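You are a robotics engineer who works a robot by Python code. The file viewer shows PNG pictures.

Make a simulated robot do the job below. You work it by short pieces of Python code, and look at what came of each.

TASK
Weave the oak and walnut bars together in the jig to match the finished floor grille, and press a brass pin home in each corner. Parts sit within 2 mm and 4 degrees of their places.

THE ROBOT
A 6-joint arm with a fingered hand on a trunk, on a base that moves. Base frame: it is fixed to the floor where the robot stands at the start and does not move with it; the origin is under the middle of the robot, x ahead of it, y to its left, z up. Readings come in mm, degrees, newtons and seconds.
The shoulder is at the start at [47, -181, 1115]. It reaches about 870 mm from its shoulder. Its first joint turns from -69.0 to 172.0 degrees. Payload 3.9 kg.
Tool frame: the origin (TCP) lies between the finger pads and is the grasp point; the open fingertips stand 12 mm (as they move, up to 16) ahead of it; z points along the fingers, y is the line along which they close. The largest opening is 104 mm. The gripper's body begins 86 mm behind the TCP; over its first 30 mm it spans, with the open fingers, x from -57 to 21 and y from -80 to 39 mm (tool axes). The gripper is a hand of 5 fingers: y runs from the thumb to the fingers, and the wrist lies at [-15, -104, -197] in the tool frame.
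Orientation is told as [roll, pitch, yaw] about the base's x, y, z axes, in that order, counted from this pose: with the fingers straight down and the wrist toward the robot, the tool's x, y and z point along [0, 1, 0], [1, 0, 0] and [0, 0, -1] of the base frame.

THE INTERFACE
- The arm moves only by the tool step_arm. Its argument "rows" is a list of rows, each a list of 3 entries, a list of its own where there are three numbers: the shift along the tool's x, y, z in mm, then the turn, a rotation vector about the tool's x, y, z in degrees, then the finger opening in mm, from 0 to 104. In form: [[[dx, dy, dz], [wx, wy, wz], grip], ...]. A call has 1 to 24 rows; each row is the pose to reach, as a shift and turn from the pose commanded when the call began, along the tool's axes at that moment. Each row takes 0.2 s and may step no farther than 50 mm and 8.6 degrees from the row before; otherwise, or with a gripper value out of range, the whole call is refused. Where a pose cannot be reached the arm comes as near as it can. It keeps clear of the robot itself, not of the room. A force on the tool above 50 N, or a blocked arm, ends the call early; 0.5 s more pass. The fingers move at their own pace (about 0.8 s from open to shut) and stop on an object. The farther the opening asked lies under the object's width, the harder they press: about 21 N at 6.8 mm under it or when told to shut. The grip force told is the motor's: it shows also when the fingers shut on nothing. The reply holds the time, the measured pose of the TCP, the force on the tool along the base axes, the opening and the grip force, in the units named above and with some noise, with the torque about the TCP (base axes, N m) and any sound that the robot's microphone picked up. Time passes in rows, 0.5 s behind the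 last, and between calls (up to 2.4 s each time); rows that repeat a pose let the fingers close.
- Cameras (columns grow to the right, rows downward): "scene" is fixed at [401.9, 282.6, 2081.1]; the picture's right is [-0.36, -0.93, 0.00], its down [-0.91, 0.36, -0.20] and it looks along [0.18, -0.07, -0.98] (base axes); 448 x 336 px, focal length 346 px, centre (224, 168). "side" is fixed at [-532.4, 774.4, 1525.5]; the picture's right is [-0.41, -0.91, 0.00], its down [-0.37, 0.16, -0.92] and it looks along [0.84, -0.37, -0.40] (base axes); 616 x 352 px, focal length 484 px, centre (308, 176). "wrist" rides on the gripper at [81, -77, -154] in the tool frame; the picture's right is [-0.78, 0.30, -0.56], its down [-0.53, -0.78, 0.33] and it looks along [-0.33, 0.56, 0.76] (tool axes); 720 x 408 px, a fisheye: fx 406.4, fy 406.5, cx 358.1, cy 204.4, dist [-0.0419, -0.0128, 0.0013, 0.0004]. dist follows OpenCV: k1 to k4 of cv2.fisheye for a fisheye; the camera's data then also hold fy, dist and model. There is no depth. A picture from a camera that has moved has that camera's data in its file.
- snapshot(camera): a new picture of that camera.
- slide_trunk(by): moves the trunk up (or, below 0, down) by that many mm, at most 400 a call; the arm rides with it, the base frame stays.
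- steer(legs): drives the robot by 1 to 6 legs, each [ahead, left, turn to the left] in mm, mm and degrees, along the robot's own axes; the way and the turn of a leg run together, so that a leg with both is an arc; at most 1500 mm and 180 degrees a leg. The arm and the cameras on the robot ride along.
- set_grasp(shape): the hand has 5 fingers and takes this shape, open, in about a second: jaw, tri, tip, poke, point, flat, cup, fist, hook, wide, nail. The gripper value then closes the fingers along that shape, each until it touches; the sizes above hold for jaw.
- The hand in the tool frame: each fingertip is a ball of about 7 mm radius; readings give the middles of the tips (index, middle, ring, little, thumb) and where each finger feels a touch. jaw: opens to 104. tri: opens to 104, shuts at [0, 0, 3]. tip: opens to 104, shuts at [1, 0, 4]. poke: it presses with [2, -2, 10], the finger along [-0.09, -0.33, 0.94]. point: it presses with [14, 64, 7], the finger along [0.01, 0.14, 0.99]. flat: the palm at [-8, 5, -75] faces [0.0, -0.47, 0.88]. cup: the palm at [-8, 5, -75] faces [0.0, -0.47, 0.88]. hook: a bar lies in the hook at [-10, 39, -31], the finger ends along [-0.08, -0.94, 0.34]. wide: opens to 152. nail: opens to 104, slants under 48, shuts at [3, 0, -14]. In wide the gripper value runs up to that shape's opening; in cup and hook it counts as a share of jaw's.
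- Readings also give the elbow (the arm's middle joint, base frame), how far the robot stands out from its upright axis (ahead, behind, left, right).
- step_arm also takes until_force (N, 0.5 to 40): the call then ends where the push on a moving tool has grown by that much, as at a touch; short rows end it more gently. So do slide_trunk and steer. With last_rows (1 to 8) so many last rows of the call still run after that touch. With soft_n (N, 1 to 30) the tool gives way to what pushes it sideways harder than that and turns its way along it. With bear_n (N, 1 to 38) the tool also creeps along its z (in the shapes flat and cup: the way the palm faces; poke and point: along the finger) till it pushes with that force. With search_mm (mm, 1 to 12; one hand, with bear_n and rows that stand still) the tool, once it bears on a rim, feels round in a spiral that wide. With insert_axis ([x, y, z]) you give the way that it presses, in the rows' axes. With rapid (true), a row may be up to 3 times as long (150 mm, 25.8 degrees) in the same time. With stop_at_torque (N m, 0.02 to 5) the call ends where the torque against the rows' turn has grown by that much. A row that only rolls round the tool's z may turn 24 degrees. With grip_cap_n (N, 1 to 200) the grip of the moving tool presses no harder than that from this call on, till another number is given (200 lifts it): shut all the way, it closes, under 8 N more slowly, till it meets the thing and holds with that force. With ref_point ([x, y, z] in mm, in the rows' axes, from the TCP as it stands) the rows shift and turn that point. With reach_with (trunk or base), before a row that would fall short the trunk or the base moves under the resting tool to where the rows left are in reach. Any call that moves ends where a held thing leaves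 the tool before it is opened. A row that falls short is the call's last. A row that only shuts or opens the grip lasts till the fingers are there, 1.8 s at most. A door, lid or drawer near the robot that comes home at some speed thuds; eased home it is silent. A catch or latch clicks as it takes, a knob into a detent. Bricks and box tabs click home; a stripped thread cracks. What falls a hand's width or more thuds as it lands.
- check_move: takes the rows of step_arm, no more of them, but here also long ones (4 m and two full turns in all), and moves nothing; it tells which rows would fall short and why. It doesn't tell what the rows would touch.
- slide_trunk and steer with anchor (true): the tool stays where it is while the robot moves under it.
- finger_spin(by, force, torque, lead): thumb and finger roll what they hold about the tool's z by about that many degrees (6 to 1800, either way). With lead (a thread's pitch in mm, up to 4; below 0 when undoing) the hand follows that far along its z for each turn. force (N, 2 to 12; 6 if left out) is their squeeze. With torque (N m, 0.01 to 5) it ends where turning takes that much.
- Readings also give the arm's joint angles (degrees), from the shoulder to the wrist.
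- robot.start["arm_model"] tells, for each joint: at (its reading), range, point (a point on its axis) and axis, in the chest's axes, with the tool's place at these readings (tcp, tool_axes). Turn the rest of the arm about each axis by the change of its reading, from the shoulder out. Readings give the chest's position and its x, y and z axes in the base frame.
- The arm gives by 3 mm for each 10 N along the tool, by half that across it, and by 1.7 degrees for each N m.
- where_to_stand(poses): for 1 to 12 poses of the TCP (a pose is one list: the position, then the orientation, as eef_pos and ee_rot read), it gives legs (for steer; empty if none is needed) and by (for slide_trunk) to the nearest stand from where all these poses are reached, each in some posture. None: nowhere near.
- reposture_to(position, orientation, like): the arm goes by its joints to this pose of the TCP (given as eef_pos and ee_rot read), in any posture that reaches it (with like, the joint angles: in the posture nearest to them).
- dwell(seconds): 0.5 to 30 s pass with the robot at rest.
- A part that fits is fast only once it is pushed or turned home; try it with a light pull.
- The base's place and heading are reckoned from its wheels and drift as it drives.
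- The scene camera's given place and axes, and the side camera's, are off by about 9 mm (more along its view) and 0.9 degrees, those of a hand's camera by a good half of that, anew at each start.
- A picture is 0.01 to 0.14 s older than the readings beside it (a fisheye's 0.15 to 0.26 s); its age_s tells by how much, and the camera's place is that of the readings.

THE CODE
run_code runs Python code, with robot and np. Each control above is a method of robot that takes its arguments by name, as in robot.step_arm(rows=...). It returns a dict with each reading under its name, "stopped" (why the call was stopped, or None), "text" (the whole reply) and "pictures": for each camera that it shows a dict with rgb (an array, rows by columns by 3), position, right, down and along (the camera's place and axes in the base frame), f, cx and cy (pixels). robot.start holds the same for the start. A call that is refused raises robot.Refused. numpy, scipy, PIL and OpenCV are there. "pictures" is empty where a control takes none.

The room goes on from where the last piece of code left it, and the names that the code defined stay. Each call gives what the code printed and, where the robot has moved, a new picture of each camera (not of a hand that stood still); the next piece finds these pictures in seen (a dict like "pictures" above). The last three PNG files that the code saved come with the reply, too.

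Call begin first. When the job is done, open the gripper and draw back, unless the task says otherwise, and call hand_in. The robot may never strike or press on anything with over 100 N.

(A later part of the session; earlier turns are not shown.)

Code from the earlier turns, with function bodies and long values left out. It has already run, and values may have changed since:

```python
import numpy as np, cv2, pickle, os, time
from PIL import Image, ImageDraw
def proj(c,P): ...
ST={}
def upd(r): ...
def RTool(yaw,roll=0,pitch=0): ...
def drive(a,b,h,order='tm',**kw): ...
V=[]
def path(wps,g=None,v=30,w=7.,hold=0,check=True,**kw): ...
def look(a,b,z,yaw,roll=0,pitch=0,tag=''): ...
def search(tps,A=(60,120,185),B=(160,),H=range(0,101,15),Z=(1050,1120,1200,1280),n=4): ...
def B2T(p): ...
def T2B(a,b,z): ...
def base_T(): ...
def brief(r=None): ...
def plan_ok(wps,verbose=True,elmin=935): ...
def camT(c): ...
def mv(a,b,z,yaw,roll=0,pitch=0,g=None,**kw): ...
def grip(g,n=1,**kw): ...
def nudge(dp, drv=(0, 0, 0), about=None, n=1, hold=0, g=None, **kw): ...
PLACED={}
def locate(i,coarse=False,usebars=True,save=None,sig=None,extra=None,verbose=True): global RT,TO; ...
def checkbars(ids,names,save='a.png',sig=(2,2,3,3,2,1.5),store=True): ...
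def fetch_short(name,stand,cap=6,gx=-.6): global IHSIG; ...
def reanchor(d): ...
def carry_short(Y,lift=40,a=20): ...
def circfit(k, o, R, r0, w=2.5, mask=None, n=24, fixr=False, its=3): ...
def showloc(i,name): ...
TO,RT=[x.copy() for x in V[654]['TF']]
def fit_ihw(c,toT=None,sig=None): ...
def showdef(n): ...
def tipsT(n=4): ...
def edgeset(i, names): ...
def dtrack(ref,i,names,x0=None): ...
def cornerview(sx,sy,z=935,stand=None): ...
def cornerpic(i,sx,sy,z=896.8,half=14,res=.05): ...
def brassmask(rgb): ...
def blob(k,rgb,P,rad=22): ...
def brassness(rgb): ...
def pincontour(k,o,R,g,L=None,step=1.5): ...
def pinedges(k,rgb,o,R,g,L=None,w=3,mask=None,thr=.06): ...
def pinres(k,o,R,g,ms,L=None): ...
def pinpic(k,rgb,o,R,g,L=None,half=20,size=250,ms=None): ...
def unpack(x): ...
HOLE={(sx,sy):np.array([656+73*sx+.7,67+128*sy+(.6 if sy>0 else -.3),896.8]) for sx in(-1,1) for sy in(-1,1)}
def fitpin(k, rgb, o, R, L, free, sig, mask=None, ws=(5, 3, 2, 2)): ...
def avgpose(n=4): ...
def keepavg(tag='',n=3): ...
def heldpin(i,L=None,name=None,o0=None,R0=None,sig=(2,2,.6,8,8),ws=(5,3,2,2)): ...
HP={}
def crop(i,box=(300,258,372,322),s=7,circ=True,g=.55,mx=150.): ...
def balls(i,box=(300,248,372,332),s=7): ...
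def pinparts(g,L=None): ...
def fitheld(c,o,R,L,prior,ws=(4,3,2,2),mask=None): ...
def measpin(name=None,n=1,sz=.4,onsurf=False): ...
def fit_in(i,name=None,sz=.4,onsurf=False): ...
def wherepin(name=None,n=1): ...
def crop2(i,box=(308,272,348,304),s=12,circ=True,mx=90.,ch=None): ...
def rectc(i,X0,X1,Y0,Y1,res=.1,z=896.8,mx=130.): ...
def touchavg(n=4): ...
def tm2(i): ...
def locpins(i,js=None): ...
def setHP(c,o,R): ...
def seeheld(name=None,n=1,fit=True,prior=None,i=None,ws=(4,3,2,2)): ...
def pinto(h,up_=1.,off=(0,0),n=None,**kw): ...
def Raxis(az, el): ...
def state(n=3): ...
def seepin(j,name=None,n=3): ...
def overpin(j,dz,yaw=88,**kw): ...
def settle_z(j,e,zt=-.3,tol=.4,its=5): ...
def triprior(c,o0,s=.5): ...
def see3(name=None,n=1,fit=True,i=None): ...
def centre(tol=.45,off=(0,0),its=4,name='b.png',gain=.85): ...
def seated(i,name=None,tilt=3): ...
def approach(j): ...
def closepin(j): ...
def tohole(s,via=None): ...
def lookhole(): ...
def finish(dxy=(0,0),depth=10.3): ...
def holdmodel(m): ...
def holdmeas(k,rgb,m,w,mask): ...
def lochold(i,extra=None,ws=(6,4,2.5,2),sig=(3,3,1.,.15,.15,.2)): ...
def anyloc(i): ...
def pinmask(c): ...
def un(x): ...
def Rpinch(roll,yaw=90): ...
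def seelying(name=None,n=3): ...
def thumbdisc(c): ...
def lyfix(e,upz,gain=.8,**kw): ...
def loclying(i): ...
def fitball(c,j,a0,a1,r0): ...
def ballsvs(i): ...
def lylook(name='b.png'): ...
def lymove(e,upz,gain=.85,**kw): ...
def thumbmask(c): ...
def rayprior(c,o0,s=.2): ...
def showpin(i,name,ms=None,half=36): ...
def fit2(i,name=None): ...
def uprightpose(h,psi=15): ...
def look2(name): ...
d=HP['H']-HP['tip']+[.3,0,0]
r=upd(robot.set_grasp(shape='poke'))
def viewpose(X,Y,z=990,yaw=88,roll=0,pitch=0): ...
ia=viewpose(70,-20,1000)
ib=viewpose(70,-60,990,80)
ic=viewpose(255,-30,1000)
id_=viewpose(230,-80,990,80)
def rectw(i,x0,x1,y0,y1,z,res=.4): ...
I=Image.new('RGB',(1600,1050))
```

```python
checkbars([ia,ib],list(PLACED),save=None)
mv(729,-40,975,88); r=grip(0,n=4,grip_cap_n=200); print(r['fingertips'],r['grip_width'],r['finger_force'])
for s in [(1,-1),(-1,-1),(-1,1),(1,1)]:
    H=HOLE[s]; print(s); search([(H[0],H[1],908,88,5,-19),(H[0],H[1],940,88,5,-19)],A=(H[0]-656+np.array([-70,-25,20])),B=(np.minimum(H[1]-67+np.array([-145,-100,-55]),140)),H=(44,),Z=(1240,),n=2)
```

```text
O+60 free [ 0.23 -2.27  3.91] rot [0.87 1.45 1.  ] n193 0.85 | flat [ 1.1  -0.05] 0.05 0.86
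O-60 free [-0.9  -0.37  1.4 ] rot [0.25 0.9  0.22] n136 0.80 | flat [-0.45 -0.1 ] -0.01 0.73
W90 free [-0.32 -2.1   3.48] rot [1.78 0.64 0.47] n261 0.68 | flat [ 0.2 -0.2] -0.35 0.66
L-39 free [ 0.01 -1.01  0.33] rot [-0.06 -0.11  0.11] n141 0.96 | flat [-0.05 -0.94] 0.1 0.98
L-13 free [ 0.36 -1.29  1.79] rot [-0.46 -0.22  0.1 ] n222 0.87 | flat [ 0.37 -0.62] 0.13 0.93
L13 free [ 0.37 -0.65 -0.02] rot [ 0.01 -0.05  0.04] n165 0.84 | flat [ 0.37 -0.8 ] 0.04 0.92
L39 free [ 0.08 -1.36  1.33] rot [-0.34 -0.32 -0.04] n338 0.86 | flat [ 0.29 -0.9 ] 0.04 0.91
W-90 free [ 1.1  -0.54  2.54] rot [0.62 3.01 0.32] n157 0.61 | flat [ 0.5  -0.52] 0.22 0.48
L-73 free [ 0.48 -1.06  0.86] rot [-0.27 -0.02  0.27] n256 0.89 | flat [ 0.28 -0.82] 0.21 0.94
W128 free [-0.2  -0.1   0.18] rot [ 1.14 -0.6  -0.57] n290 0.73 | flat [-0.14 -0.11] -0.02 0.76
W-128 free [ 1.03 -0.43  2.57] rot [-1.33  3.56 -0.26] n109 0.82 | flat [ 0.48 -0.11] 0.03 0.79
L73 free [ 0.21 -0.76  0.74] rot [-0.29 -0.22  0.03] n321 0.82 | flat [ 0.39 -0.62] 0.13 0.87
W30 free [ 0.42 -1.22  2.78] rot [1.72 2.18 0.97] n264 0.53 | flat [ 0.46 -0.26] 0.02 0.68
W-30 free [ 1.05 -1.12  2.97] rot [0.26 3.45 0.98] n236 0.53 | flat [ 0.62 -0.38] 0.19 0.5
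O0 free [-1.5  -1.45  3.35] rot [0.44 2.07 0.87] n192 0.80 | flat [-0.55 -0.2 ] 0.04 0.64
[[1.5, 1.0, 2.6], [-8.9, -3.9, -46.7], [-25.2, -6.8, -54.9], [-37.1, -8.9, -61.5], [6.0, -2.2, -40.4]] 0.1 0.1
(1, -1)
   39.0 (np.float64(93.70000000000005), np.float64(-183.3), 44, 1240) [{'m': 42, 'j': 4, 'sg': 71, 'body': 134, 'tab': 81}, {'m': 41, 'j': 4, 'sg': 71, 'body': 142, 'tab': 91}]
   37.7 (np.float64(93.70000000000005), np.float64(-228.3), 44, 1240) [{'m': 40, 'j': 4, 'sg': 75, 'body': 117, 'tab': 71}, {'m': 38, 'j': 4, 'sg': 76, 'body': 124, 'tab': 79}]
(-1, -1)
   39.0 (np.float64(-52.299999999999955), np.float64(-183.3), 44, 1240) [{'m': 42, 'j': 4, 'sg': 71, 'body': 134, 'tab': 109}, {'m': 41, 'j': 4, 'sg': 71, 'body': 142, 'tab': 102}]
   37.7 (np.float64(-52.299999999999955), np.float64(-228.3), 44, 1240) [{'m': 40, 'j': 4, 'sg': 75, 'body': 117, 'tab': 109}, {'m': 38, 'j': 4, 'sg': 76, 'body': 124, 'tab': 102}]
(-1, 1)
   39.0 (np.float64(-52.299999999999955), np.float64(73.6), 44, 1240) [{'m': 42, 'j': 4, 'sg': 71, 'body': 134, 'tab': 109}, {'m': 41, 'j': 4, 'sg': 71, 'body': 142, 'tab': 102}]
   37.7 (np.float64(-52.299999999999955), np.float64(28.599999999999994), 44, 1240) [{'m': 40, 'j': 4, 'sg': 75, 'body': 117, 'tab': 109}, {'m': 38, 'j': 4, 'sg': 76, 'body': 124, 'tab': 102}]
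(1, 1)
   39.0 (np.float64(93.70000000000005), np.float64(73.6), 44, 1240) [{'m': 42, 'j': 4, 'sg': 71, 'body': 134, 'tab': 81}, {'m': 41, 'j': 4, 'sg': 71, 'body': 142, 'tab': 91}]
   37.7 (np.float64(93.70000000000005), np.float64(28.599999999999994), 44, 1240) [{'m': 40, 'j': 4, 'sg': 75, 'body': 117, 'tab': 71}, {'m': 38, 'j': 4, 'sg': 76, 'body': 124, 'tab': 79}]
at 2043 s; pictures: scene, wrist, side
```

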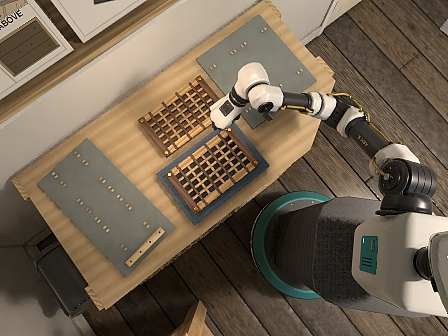

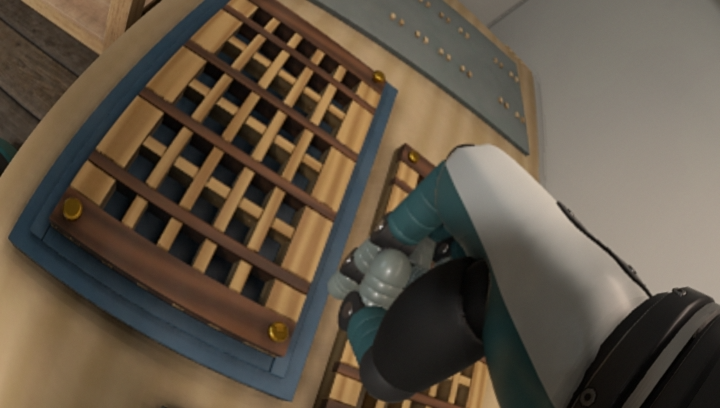

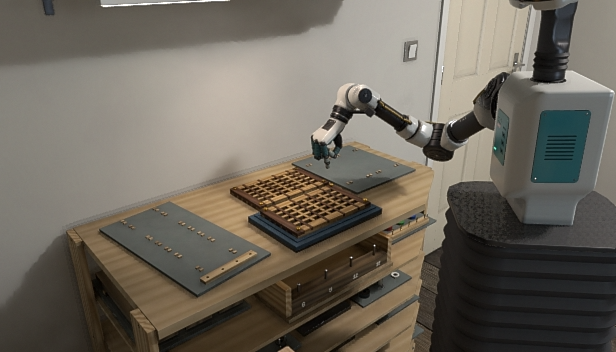

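```python
open('h59.py','w').write('''
PK=np.array([2.,.6,3.1]); RK=lambda:RTool(88,5,-19)
def abovepin(s,name='b.png'):
    H=HOLE[s]; HP['where']='jig'; HP['H']=H.copy(); R=RK()
    p=B2T(ST['p'])
    if p[2]<945: nudge([0,0,950-p[2]],n=3)
    st=(H[0]-656+20,H[1]-67-55,44)
    if np.linalg.norm(np.array(base_T()[:2])-st[:2])>25:
        d=np.array(base_T()[:2])-st[:2]; mv(H[0]+d[0],H[1]+d[1],965,88,5,-19); drive(*st)
    wps=[(T2B(H[0],H[1],950)-R@PK,R)]
    if not plan_ok(wps): raise RuntimeError('plan')
    path(wps); i=keepavg('press',1); locate(i,coarse=True,verbose=False)
    path([(T2B(H[0],H[1]-.7,926)-R@PK,R)],v=10); i=keepavg('press',2); anyloc(i); c=V[i]; seated(i,name)
    t=c['pa']+c['Ra']@PK; print('loc %.2f'%c['inl'],'finger-hole',t-H,'tip reading',c['tips'][0]); return t-H
def logp(tag=''):
    p,F,t,r=state(1); ex={k:v for k,v in r.items() if 'sound' in k or 'hear' in k}
    ft=B2T(ST['p']+ST['R']@np.array(r['fingertips'][0])); print(tag,'tool',np.round(p-HP['H'],1),'finger',np.round(ft-HP['H'],1),'F',np.round(F,1),t and t[0],ex or ''); return p,F
def push(dz,f):
    r=nudge([0,0,-dz],n=max(2,int(dz/.8)),until_force=f); known=set(robot.start.keys())|{"joints allow a turn about the tool's z of",'touch','mean force'}
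    ex={k:v for k,v in r.items() if k not in known and not k.startswith('stopped')}
    if ex: print('   extra',ex)
    return logp('stop' if r['stopped'] else 'full')
'''); exec(open('h59.py').read())
e=abovepin((1,-1)); nudge([-e[0],-.7-e[1],-(e[2]-19.5)],n=3,until_force=3); logp()
p,F=push(6,2.5)
for it in range(6):
    if F[2]>20: break
    p,F=push(4,4)
```

```text
874 head bottom over the bar 5.34 xy [-0.22 -0.18] inl 0.54 37 blob h 3.6
loc 0.95 finger-hole [ 0.84 -2.21 29.23] tip reading [1.5, 1.0, 2.6]
 tool [ 2.5 -0.5 21.6] finger [ 0.8  1.3 19.6] F [-0.5 -0.1 -0.2] None 
stop tool [ 3.2  1.8 17.7] finger [ 1.5  3.6 15.7] F [-0.3  0.2  1.4] [1.7, -0.8, 9.5] 
full tool [ 2.8  1.4 16.2] finger [ 1.   2.5 13.6] F [-0.5  1.4  4.9] [2.1, -0.9, 7.8] 
full tool [ 3.   1.6 13.9] finger [ 1.2  2.7 11.3] F [-0.2  0.9  8.4] [2.2, -1.0, 7.7] 
stop tool [ 3.3 -0.4 14. ] finger [ 1.5  4.3 11.2] F [-0.7 -1.7  4.1] [0.8, 1.7, 9.1] 
stop tool [ 3.8 -0.5 14.1] finger [ 2.   4.4 11.9] F [-0.8 -0.8  3.1] [0.5, 2.0, 9.2] 
stop tool [ 3.6 -0.8 14.3] finger [ 1.5  2.5 11.9] F [0.1 0.8 2.2] [0.9, 0.4, 8.6] 
stop tool [ 3.8 -2.2 13.2] finger [ 2.1  2.8 11.2] F [-0.3 -0.5  2.5] [0.7, 2.9, 8.6]
at 2066 s; pictures: scene, wrist, side, b.png
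```

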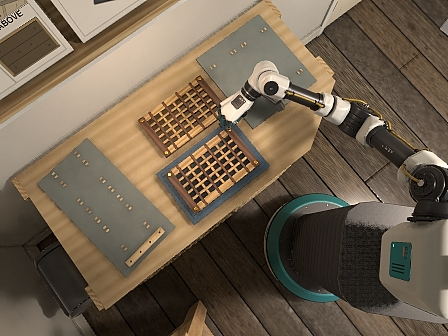

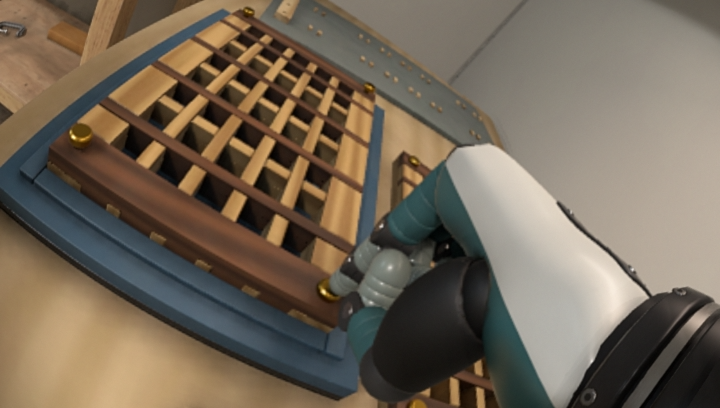

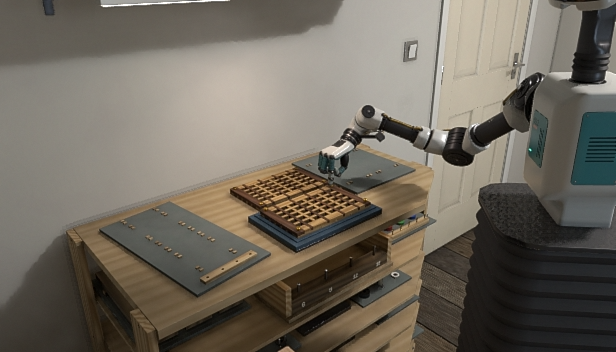

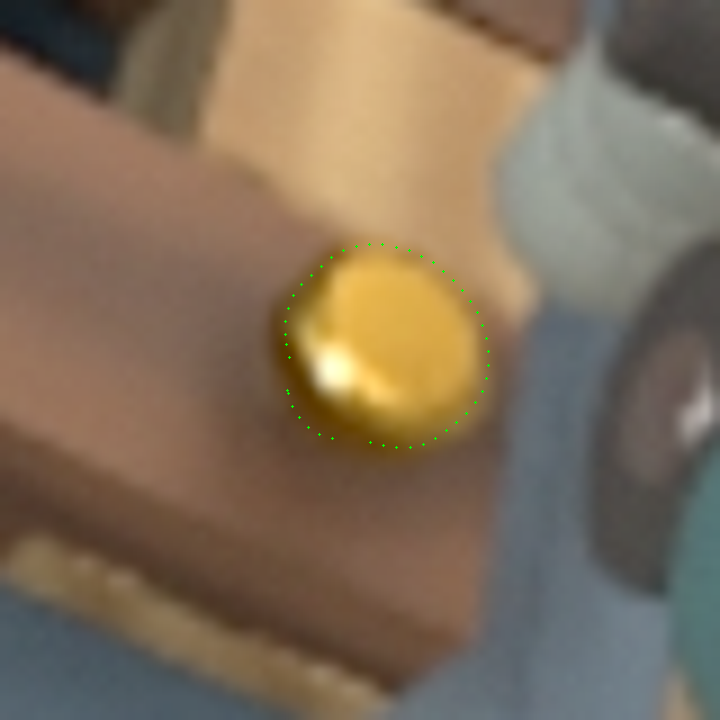

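```python
nudge([0,0,16],n=4); nudge([6,8,0],n=2); i=keepavg('pressed',2); anyloc(i); seated(i,'b.png'); print(V[i]['tips'][0],V[i]['inl'])
c=V[i]; uv=proj(c['ka'],HP['H']); x,y=np.round(uv).astype(int); I=Image.new('RGB',(1400,700))
for a,j in enumerate((874,i)):
    c=V[j]; x,y=np.round(proj(c['ka'],HP['H']+[0,0,3])).astype(int); I.paste(Image.fromarray((np.clip(c['rgb']/200.,0,1)**.6*255).astype('u1')).crop((x-35,y-35,x+35,y+35)).resize((700,700),Image.BICUBIC),(700*a,0))
I.save('a.png')
```

```text
875 head bottom over the bar 0.3 xy [-0.23 -0.28] inl 0.6 43 blob h 0.2
[2.3, 0.4, 2.1] 0.9489528795811518
at 2070 s; pictures: scene, wrist, side, b.png, a.png
```

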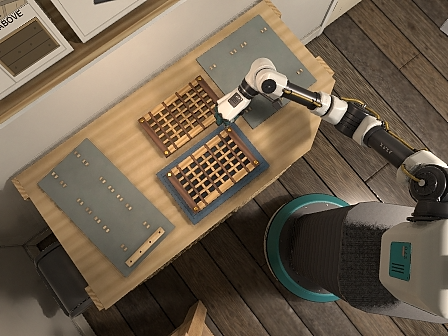

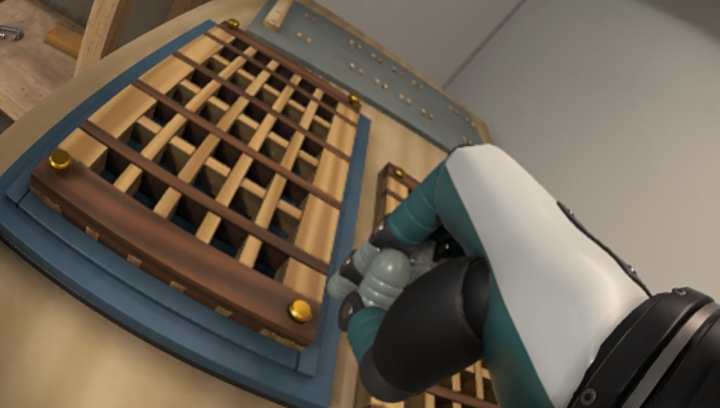

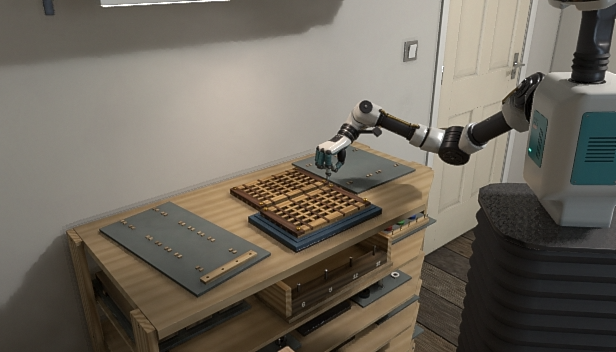

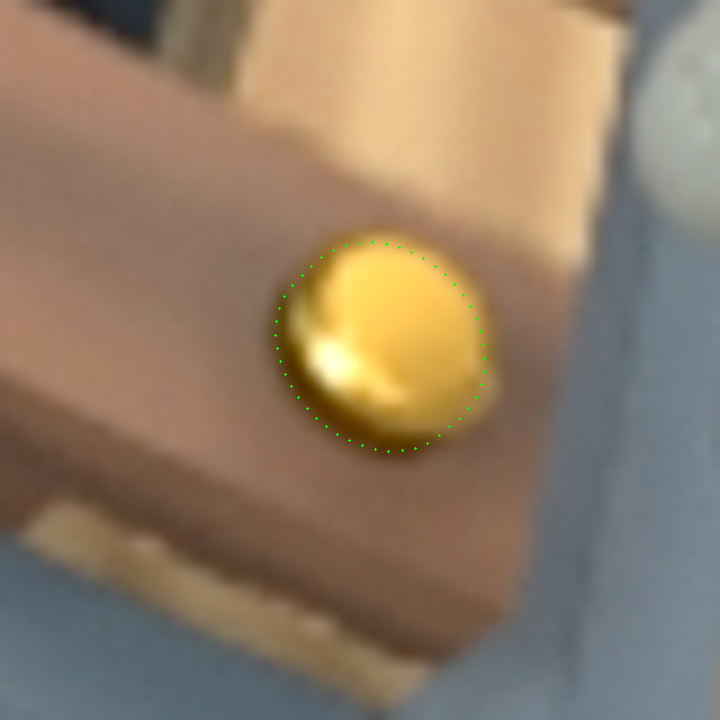

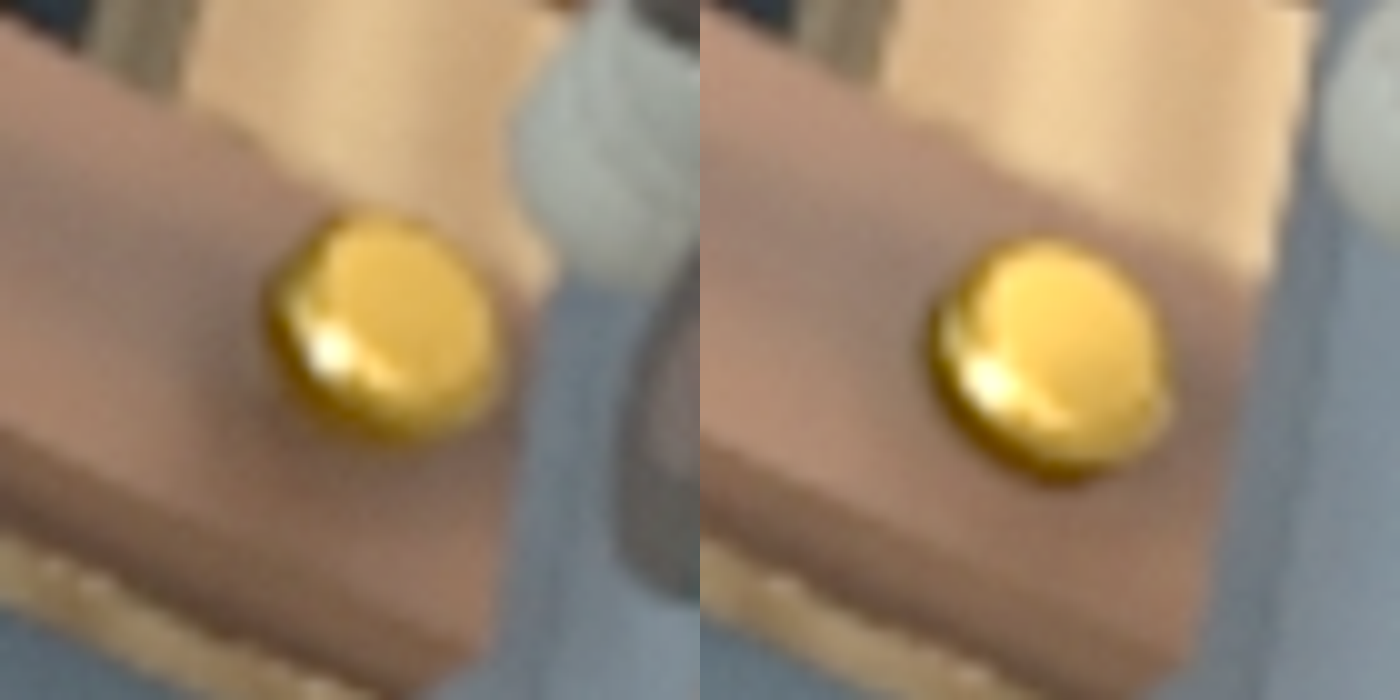

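```python
open('h60.py','w').write('''
def overhead(h,off=(0,-.3)):
    for it in range(2):
        i=keepavg('press',1); anyloc(i); c=V[i]; e=c['pa']+c['Ra']@PK-HP['H']
        if it and np.hypot(e[0]-off[0],e[1]-off[1])<.7: break
        nudge([off[0]-e[0],off[1]-e[1],h-e[2]],n=3,hold=1,until_force=3)
    print('finger-hole',e)
def bear(f,n=8):
    r=upd(robot.step_arm(rows=[[[0,0,0],[0,0,0],0.]]*n,bear_n=f)); known=set(robot.start.keys())|{"joints allow a turn about the tool's z of"}
    ft=B2T(ST['p']+ST['R']@np.array(r['fingertips'][0]))
    print('bear',f,'tool',np.round(B2T(ST['p'])-HP['H'],1),'finger',np.round(ft-HP['H'],1),'F',np.round(RT.T@np.array(r['force']),1),r['stopped'],{k:v for k,v in r.items() if k not in known}); return r
def afterpress(name='b.png'):
    nudge([0,0,16],n=4); nudge([6,8,0],n=2); i=keepavg('pressed',2); anyloc(i); seated(i,name); return i
'''); exec(open('h60.py').read())
overhead(15); p,F=push(6,2.5); bear(8); bear(15); i=afterpress()
```

```text
finger-hole [ 0.9  -0.52 15.21]
stop tool [ 3.2  0.1 14.4] finger [ 1.3  2.  12.1] F [ 0.3 -0.5  1.4] [1.8, -1.3, 9.0] 
bear 8 tool [ 0.8 -0.7 12.8] finger [-1.   1.2 10.5] F [-0.2 -0.8  8.8] None {'mean force': [0.29, -0.44, 6.32], 'touch': [[2.5, 0.0, 7.5], None, None, None, None]}
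bear 15 tool [ 1.  -0.3 12.3] finger [-0.8  1.7 10. ] F [ 0.5 -1.1 15.2] None {'mean force': [-0.18, -0.7, 13.55], 'touch': [[1.7, -1.0, 7.4], None, None, None, None]}
878 head bottom over the bar 0.69 xy [-0.47 -0.27] inl 0.76 49 blob h 0.0
at 2084 s; pictures: scene, wrist, side, b.png
```

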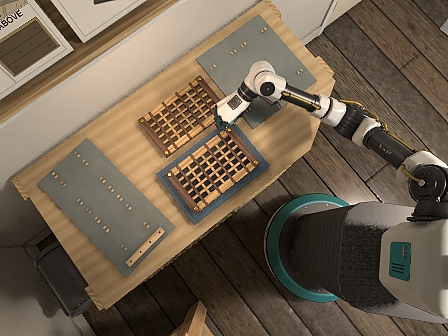

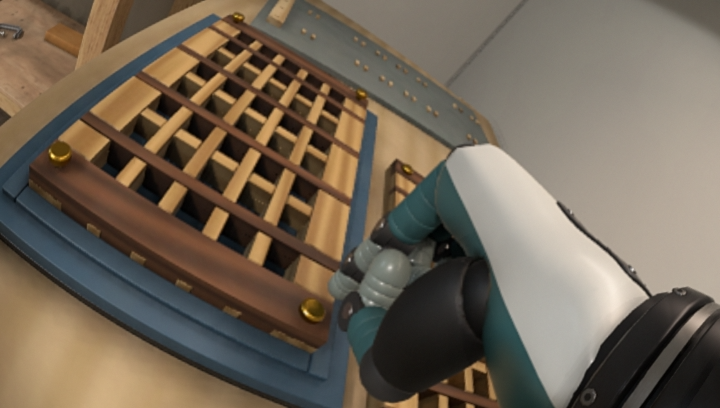

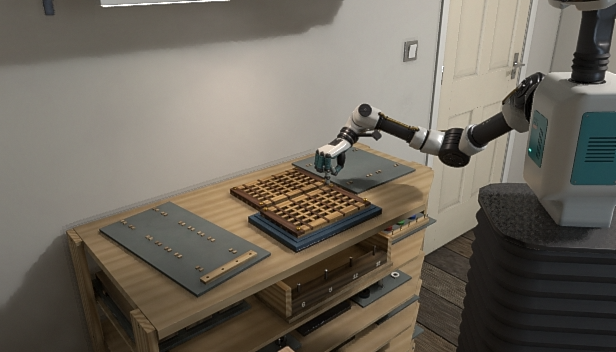

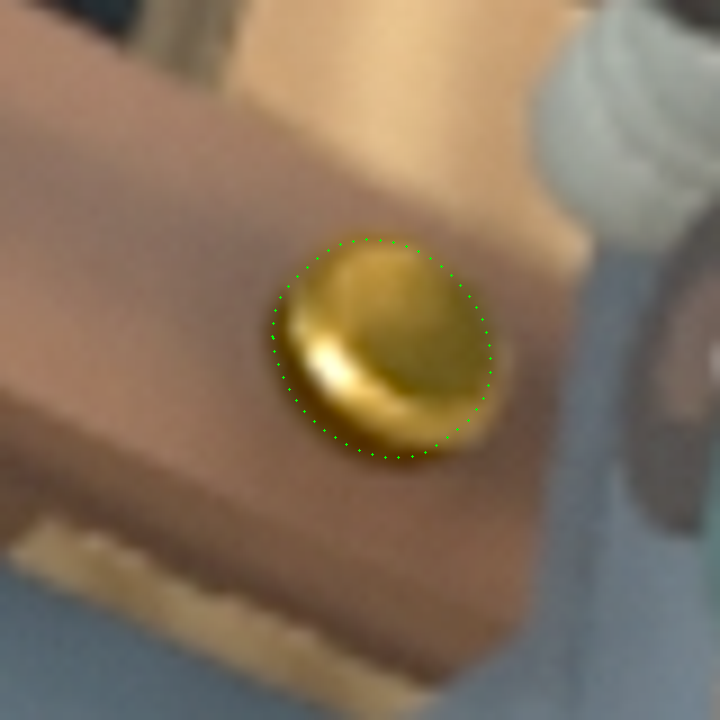

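```python
def presspin(s):
    e=abovepin(s,'a.png'); overhead(20); p,F=push(9,2.5); bear(6); bear(10); bear(16); return afterpress()
presspin((-1,-1))
```

```text
880 head bottom over the bar 7.03 xy [ 0.03 -0.33] inl 0.77 39 blob h 4.8
loc 0.85 finger-hole [ 0.16 -3.41 28.91] tip reading [1.7, 1.0, 2.9]
finger-hole [ 0.32  0.51 19.04]
stop tool [ 0.7 -0.5 17.8] finger [-1.6  1.6 16.1] F [ 0.2 -0.1  1.2] [2.5, -1.5, 9.2] 
bear 6 tool [ 0.5 -0.2 15.5] finger [-2.3  0.7 12.8] F [0.9 0.5 5.3] None {'mean force': [0.42, 0.06, 4.07], 'touch': [[2.5, -0.2, 7.9], None, None, None, None]}
bear 10 tool [ 1.3 -0.9 13.9] finger [-1.5  0.  11.2] F [0.2 0.7 9. ] None {'mean force': [-0.6, 0.65, 8.24], 'touch': [[2.2, -1.1, 8.4], None, None, None, None]}
bear 16 tool [ 0.5 -0.9 11.9] finger [-1.5  1.4  9.1] F [-0.2 -1.2 17.1] None {'mean force': [-0.12, 0.07, 14.51], 'touch': [[1.9, 0.1, 7.1], None, None, None, None]}
883 head bottom over the bar 0.64 xy [-0.31 -0.12] inl 0.8 50 blob h 0.0
at 2108 s; pictures: scene, wrist, side, a.png, b.png
```

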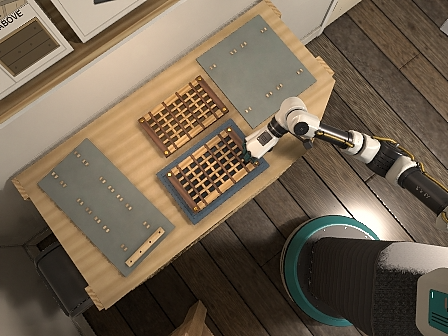

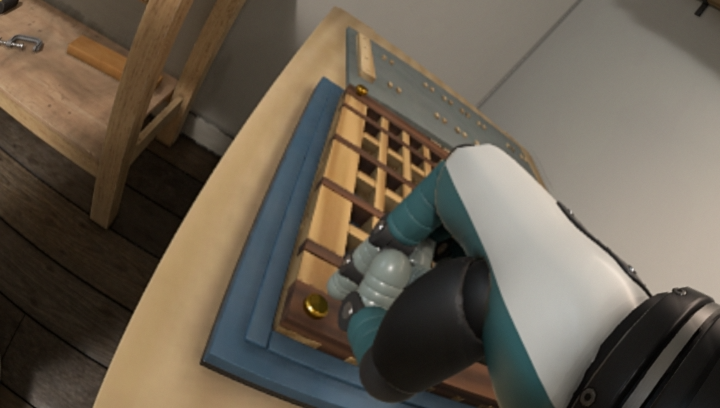

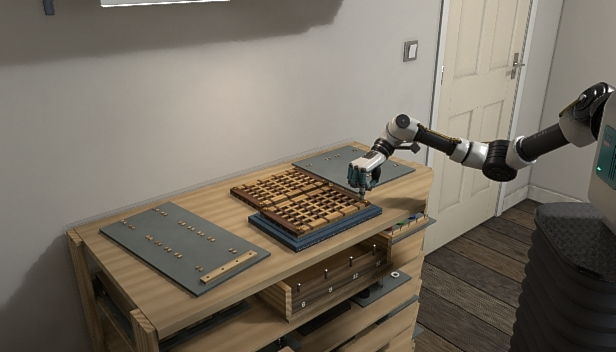

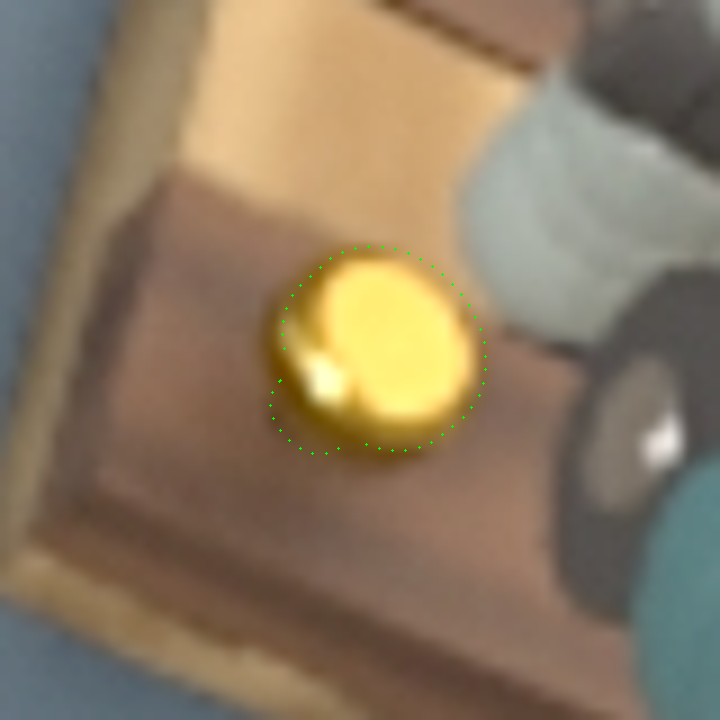

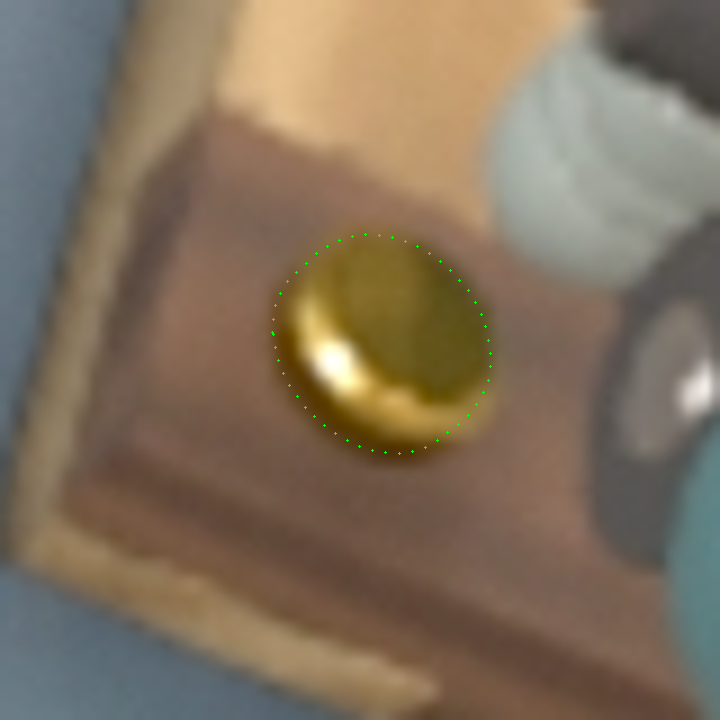

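```python
HOLE[(-1,1)]=np.array([583.2,195.0,896.8]); HOLE[(1,1)]=np.array([728.9,194.9,896.8]); presspin((-1,1))
```

```text
885 head bottom over the bar 4.64 xy [-0.41 -0.1 ] inl 0.66 41 blob h 2.9
loc 0.89 finger-hole [-0.03 -3.69 28.18] tip reading [2.6, -0.1, 2.7]
finger-hole [ 0.15 -0.78 20.56]
stop tool [ 2.4 -2.1 18.4] finger [ 0.  -0.3 16.4] F [-0.1 -0.4  1. ] [1.6, 0.0, 8.9] 
bear 6 tool [ 2.  -0.8 14.9] finger [ 0.1  1.1 12.4] F [-0.3 -0.5  5.8] None {'mean force': [-0.08, -0.37, 4.1], 'touch': [[2.1, 1.9, 9.0], None, None, None, None]}
bear 10 tool [ 1.2  0.9 14.1] finger [-1.1  1.3 11.8] F [1.5 1.3 9.8] None {'mean force': [0.14, 0.99, 7.88], 'touch': [[2.5, -0.3, 7.7], None, None, None, None]}
bear 16 tool [ 1.9 -1.3 12.4] finger [-0.3  2.2 10.4] F [ 0.2 -2.6 15.4] None {'mean force': [0.61, -0.41, 14.47], 'touch': [[1.8, -0.2, 7.5], None, None, None, None]}
888 head bottom over the bar -0.21 xy [-0.57  0.04] inl 0.72 50 blob h 0.0
at 2132 s; pictures: scene, wrist, side, a.png, b.png
```

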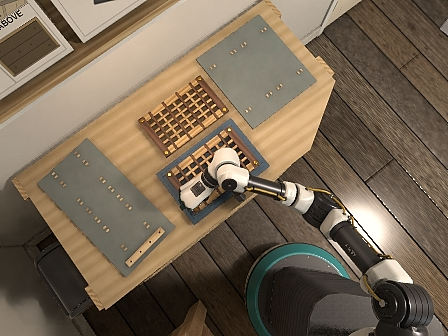

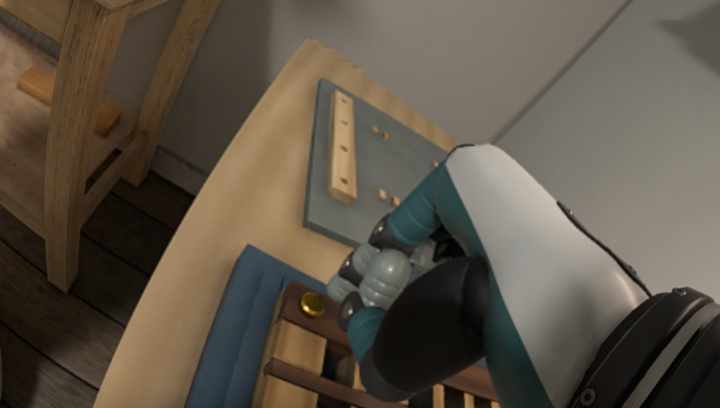

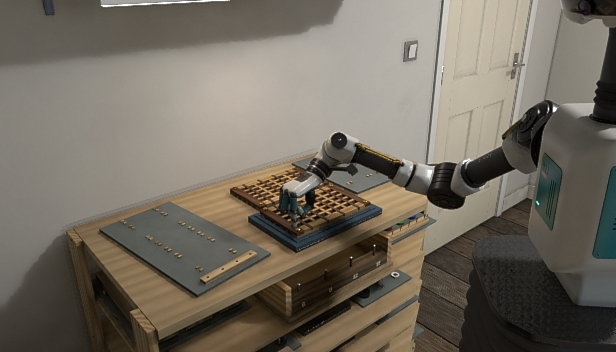

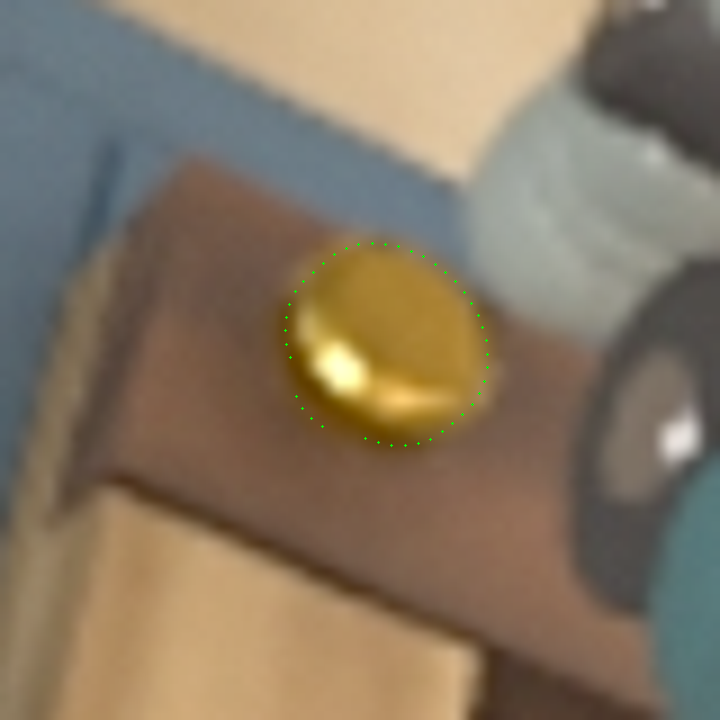

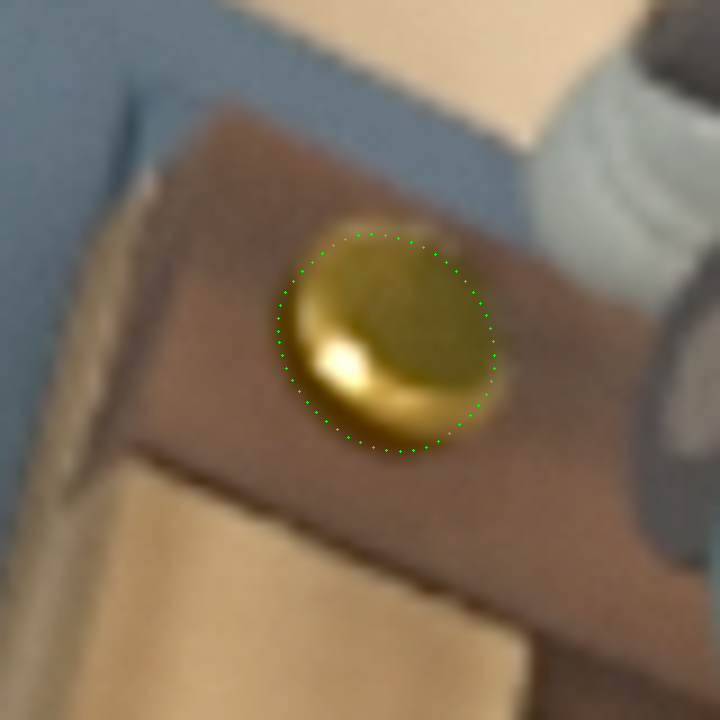

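```python
print('presspin' in globals(), 'seated' in globals())
import inspect
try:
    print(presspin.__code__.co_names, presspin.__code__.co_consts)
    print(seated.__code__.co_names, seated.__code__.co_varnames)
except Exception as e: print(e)
abovepin((1,1))
```

```text
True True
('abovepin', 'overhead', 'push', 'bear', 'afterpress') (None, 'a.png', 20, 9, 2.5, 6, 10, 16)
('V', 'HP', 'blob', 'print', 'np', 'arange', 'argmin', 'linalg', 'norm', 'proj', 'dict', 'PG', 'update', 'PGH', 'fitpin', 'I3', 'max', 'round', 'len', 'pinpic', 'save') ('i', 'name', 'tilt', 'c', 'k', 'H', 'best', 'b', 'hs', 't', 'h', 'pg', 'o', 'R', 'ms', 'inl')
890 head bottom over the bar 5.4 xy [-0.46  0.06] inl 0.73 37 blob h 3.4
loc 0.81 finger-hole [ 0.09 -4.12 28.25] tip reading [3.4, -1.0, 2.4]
at 2140 s; pictures: scene, wrist, side, b.png
```

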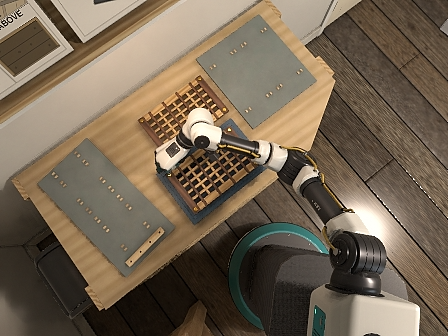

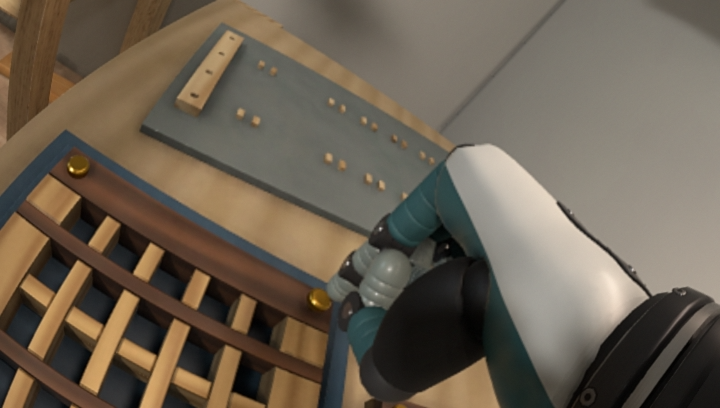

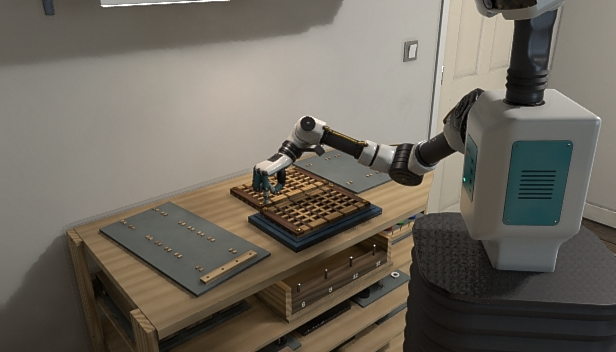

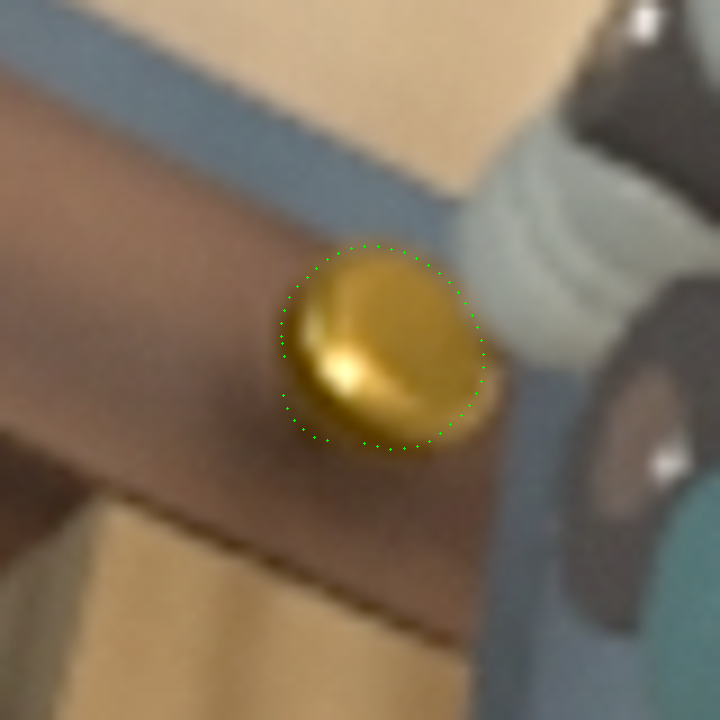

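```python
overhead(20); push(9,2.5); bear(6); bear(10); bear(16); bear(20); afterpress()
```

```text
finger-hole [-0.19 -0.52 20.16]
stop tool [ 2.1  0.2 19.5] finger [-0.5  2.1 17.4] F [ 0.7 -0.2  0. ] None 
bear 6 tool [ 2.4  0.6 15.8] finger [-0.2  2.5 13.7] F [-0.7  0.9  6. ] None {'mean force': [-0.3, 0.34, 4.37], 'touch': [[2.0, -0.7, 8.2], None, None, None, None]}
bear 10 tool [ 1.9  2.  13.9] finger [-0.6  3.9 11.8] F [1.  1.  8.8] None {'mean force': [-0.5, 0.75, 8.17], 'touch': [[1.8, -0.5, 8.5], None, None, None, None]}
bear 16 tool [ 3.5  1.4 13.1] finger [-0.2  2.6 10.9] F [ 0.1 -0.3 16.3] None {'mean force': [-0.2, 0.58, 14.74], 'touch': [[1.7, -1.9, 6.9], None, None, None, None]}
bear 20 tool [ 2.   0.2 12.6] finger [ 0.2  2.7 10.2] F [-0.6 -2.8 20. ] None {'mean force': [0.41, -1.65, 19.21], 'touch': [[2.6, 1.1, 7.3], None, None, None, None]}
893 head bottom over the bar 0.49 xy [-0.34 -0.13] inl 0.87 45 blob h 1.0
at 2157 s; pictures: scene, wrist, side, b.png
```

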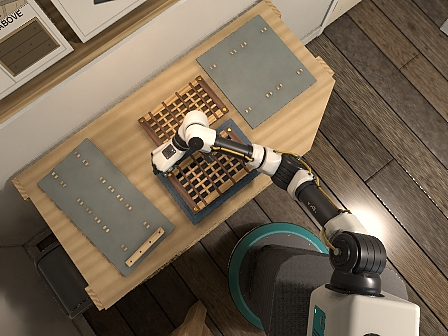

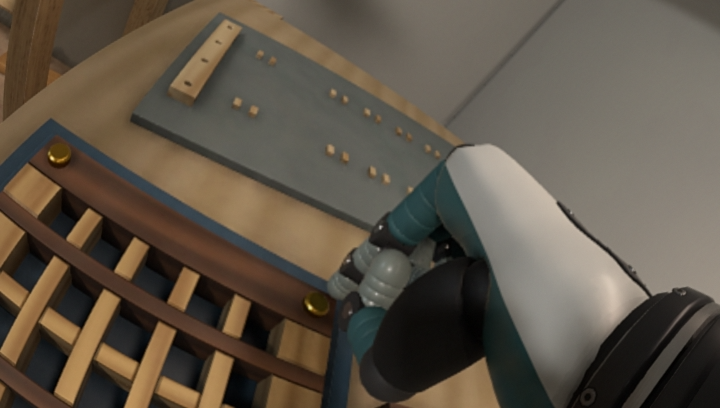

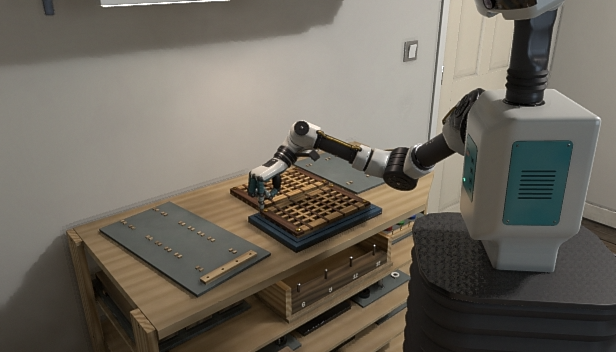

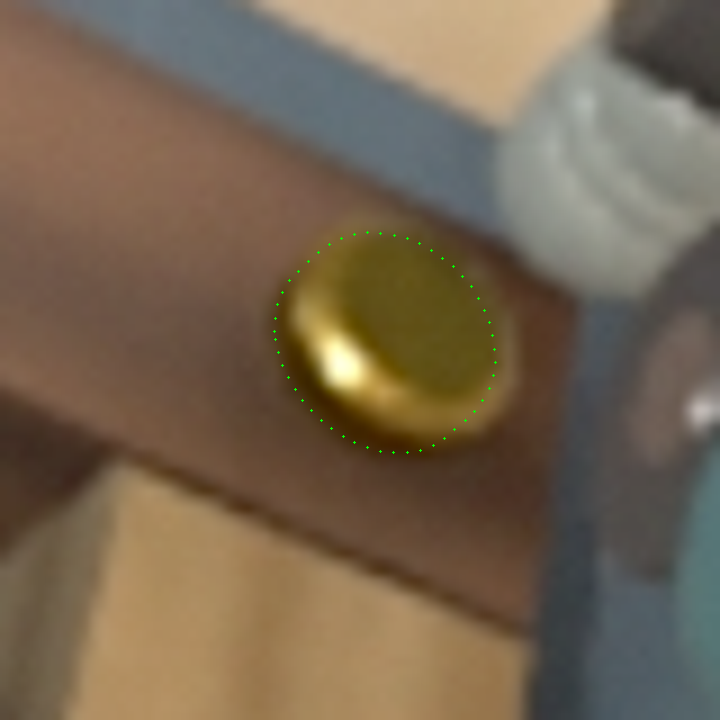

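```python
nudge([-6,-8,0],n=2); overhead(15,off=(0,-1.3)); push(4,2.5); bear(8); bear(18); bear(26,12); afterpress()
```

```text
finger-hole [ 1.09 -1.92 16.03]
full tool [ 3.1 -0.2 15. ] finger [ 1.   1.7 12.1] F [-0.5 -0.1  2.3] [1.4, 2.2, 10.3] 
bear 8 tool [ 3.1 -0.3 14.8] finger [ 1.1  1.6 11.9] F [-0.8  0.2  8.6] None {'mean force': [-0.82, -0.55, 7.18], 'touch': [[2.4, 3.2, 10.6], None, None, None, None]}
bear 18 tool [ 0.4 -1.1 13.3] finger [-1.6  0.8 10.4] F [-1.7 -1.7 17.6] None {'mean force': [-0.7, -1.12, 16.82], 'touch': [[2.2, 4.3, 10.5], None, None, None, None]}
bear 26 tool [ 1.6 -0.6 11.9] finger [-1.3  2.3  9.2] F [ 0.6  2.2 22.1] None {'mean force': [-0.69, -0.68, 24.57], 'touch': [[2.2, 1.0, 6.4], None, None, None, None]}
896 head bottom over the bar 0.05 xy [-0.22  0.02] inl 0.78 50 blob h 0.3
at 2174 s; pictures: scene, wrist, side, b.png
```

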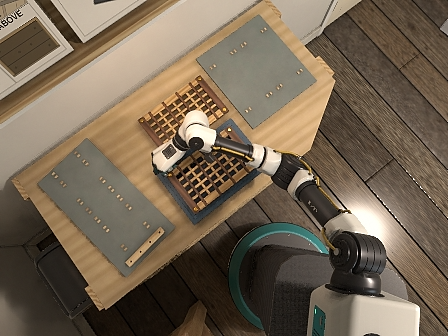

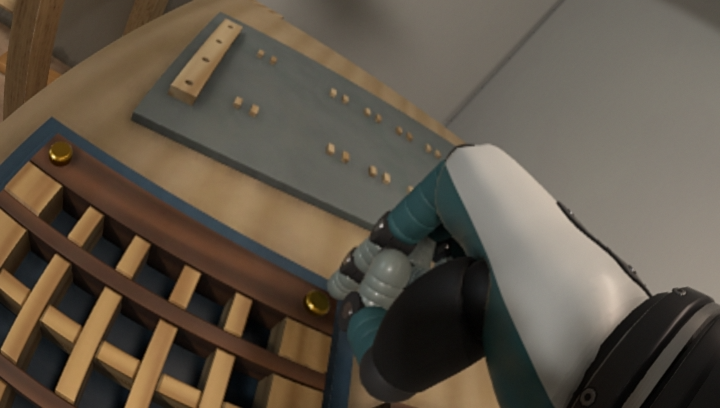

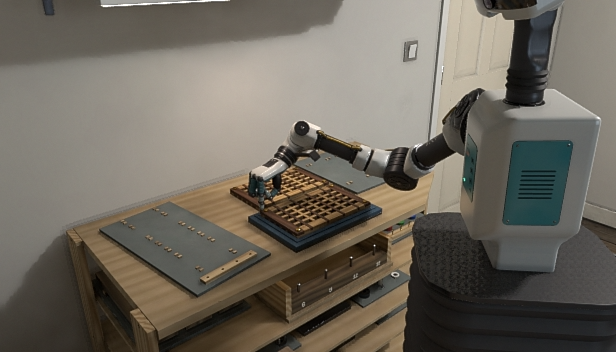

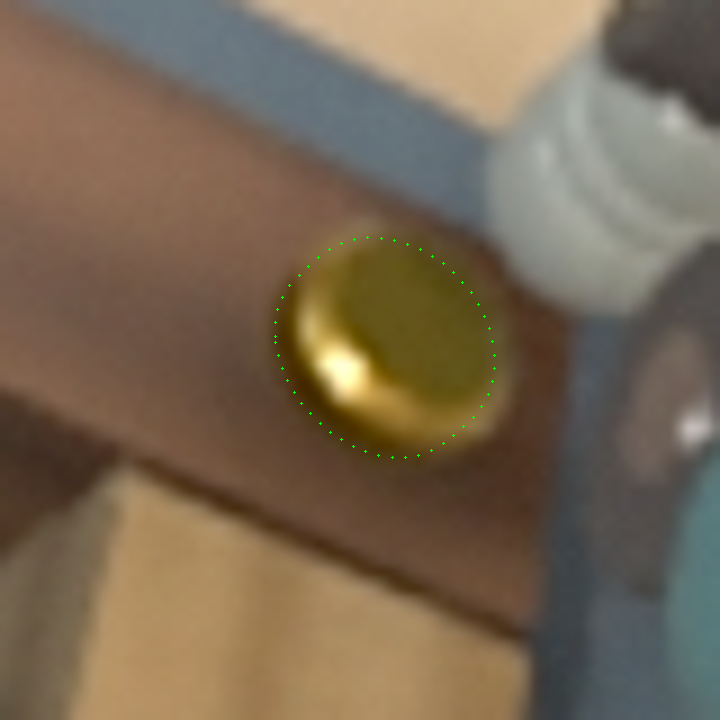

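```python
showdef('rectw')
c0,c1=V[893],V[896]
print(c0.keys())
import cv2
from PIL import Image
def crop(c,P,rad=45,s=8):
    u=proj(c,np.array([P]))[0] if True else None
    return u
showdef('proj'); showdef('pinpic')
```

```text
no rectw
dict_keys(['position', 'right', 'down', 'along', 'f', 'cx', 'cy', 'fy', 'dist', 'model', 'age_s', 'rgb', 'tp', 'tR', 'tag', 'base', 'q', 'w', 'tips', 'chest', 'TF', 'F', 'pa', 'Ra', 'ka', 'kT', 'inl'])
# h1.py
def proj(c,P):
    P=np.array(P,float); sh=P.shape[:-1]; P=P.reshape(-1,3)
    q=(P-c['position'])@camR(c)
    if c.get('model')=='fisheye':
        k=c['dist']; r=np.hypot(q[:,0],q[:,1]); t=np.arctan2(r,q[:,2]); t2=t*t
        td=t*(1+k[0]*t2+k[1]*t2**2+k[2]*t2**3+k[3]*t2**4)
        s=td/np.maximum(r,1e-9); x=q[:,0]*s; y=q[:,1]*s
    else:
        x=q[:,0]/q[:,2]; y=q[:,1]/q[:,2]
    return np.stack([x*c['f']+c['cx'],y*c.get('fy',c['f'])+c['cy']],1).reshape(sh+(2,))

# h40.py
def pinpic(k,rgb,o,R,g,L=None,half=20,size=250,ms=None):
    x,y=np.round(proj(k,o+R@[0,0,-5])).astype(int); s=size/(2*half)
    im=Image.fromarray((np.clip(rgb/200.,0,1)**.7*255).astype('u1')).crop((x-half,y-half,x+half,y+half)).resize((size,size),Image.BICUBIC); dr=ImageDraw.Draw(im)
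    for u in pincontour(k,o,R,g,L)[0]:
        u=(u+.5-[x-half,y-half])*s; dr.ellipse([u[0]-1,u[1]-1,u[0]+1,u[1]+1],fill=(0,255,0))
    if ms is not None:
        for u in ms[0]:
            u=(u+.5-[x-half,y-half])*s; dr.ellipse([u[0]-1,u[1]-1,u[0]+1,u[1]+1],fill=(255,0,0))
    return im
at 2174 s; pictures: none, as the robot has not moved
```

```python
def rectpin(i,H,half=26,s=12,z=None):
    c=V[i]; k=c['ka'] if 'ka' in c else c['kT']
    g=np.arange(-half,half,1/s); X,Y=np.meshgrid(-g,-g,indexing='ij')
    P=np.stack([H[0]+X,H[1]+Y,np.full_like(X,H[2] if z is None else z)],-1)
    u=proj(k,P).astype('f4')
    return cv2.remap(np.asarray(c['rgb']).astype('f4'),u[...,0],u[...,1],cv2.INTER_CUBIC)
print(type(V[893]['ka']),type(V[893]['kT']))
H=HOLE[(1,1)]
a=rectpin(893,H); b=rectpin(896,H); a0=rectpin(890,H)
g=lambda x:(np.clip(x/200.,0,1)**.7*255).astype('u1')
Image.fromarray(np.hstack([g(a0),g(a),g(b),np.clip(128+3*(b-a),0,255).astype('u1')])).resize((1600,400)).save('a.png')
```

```text
<class 'dict'> <class 'dict'>
at 2174 s; pictures: a.png
```

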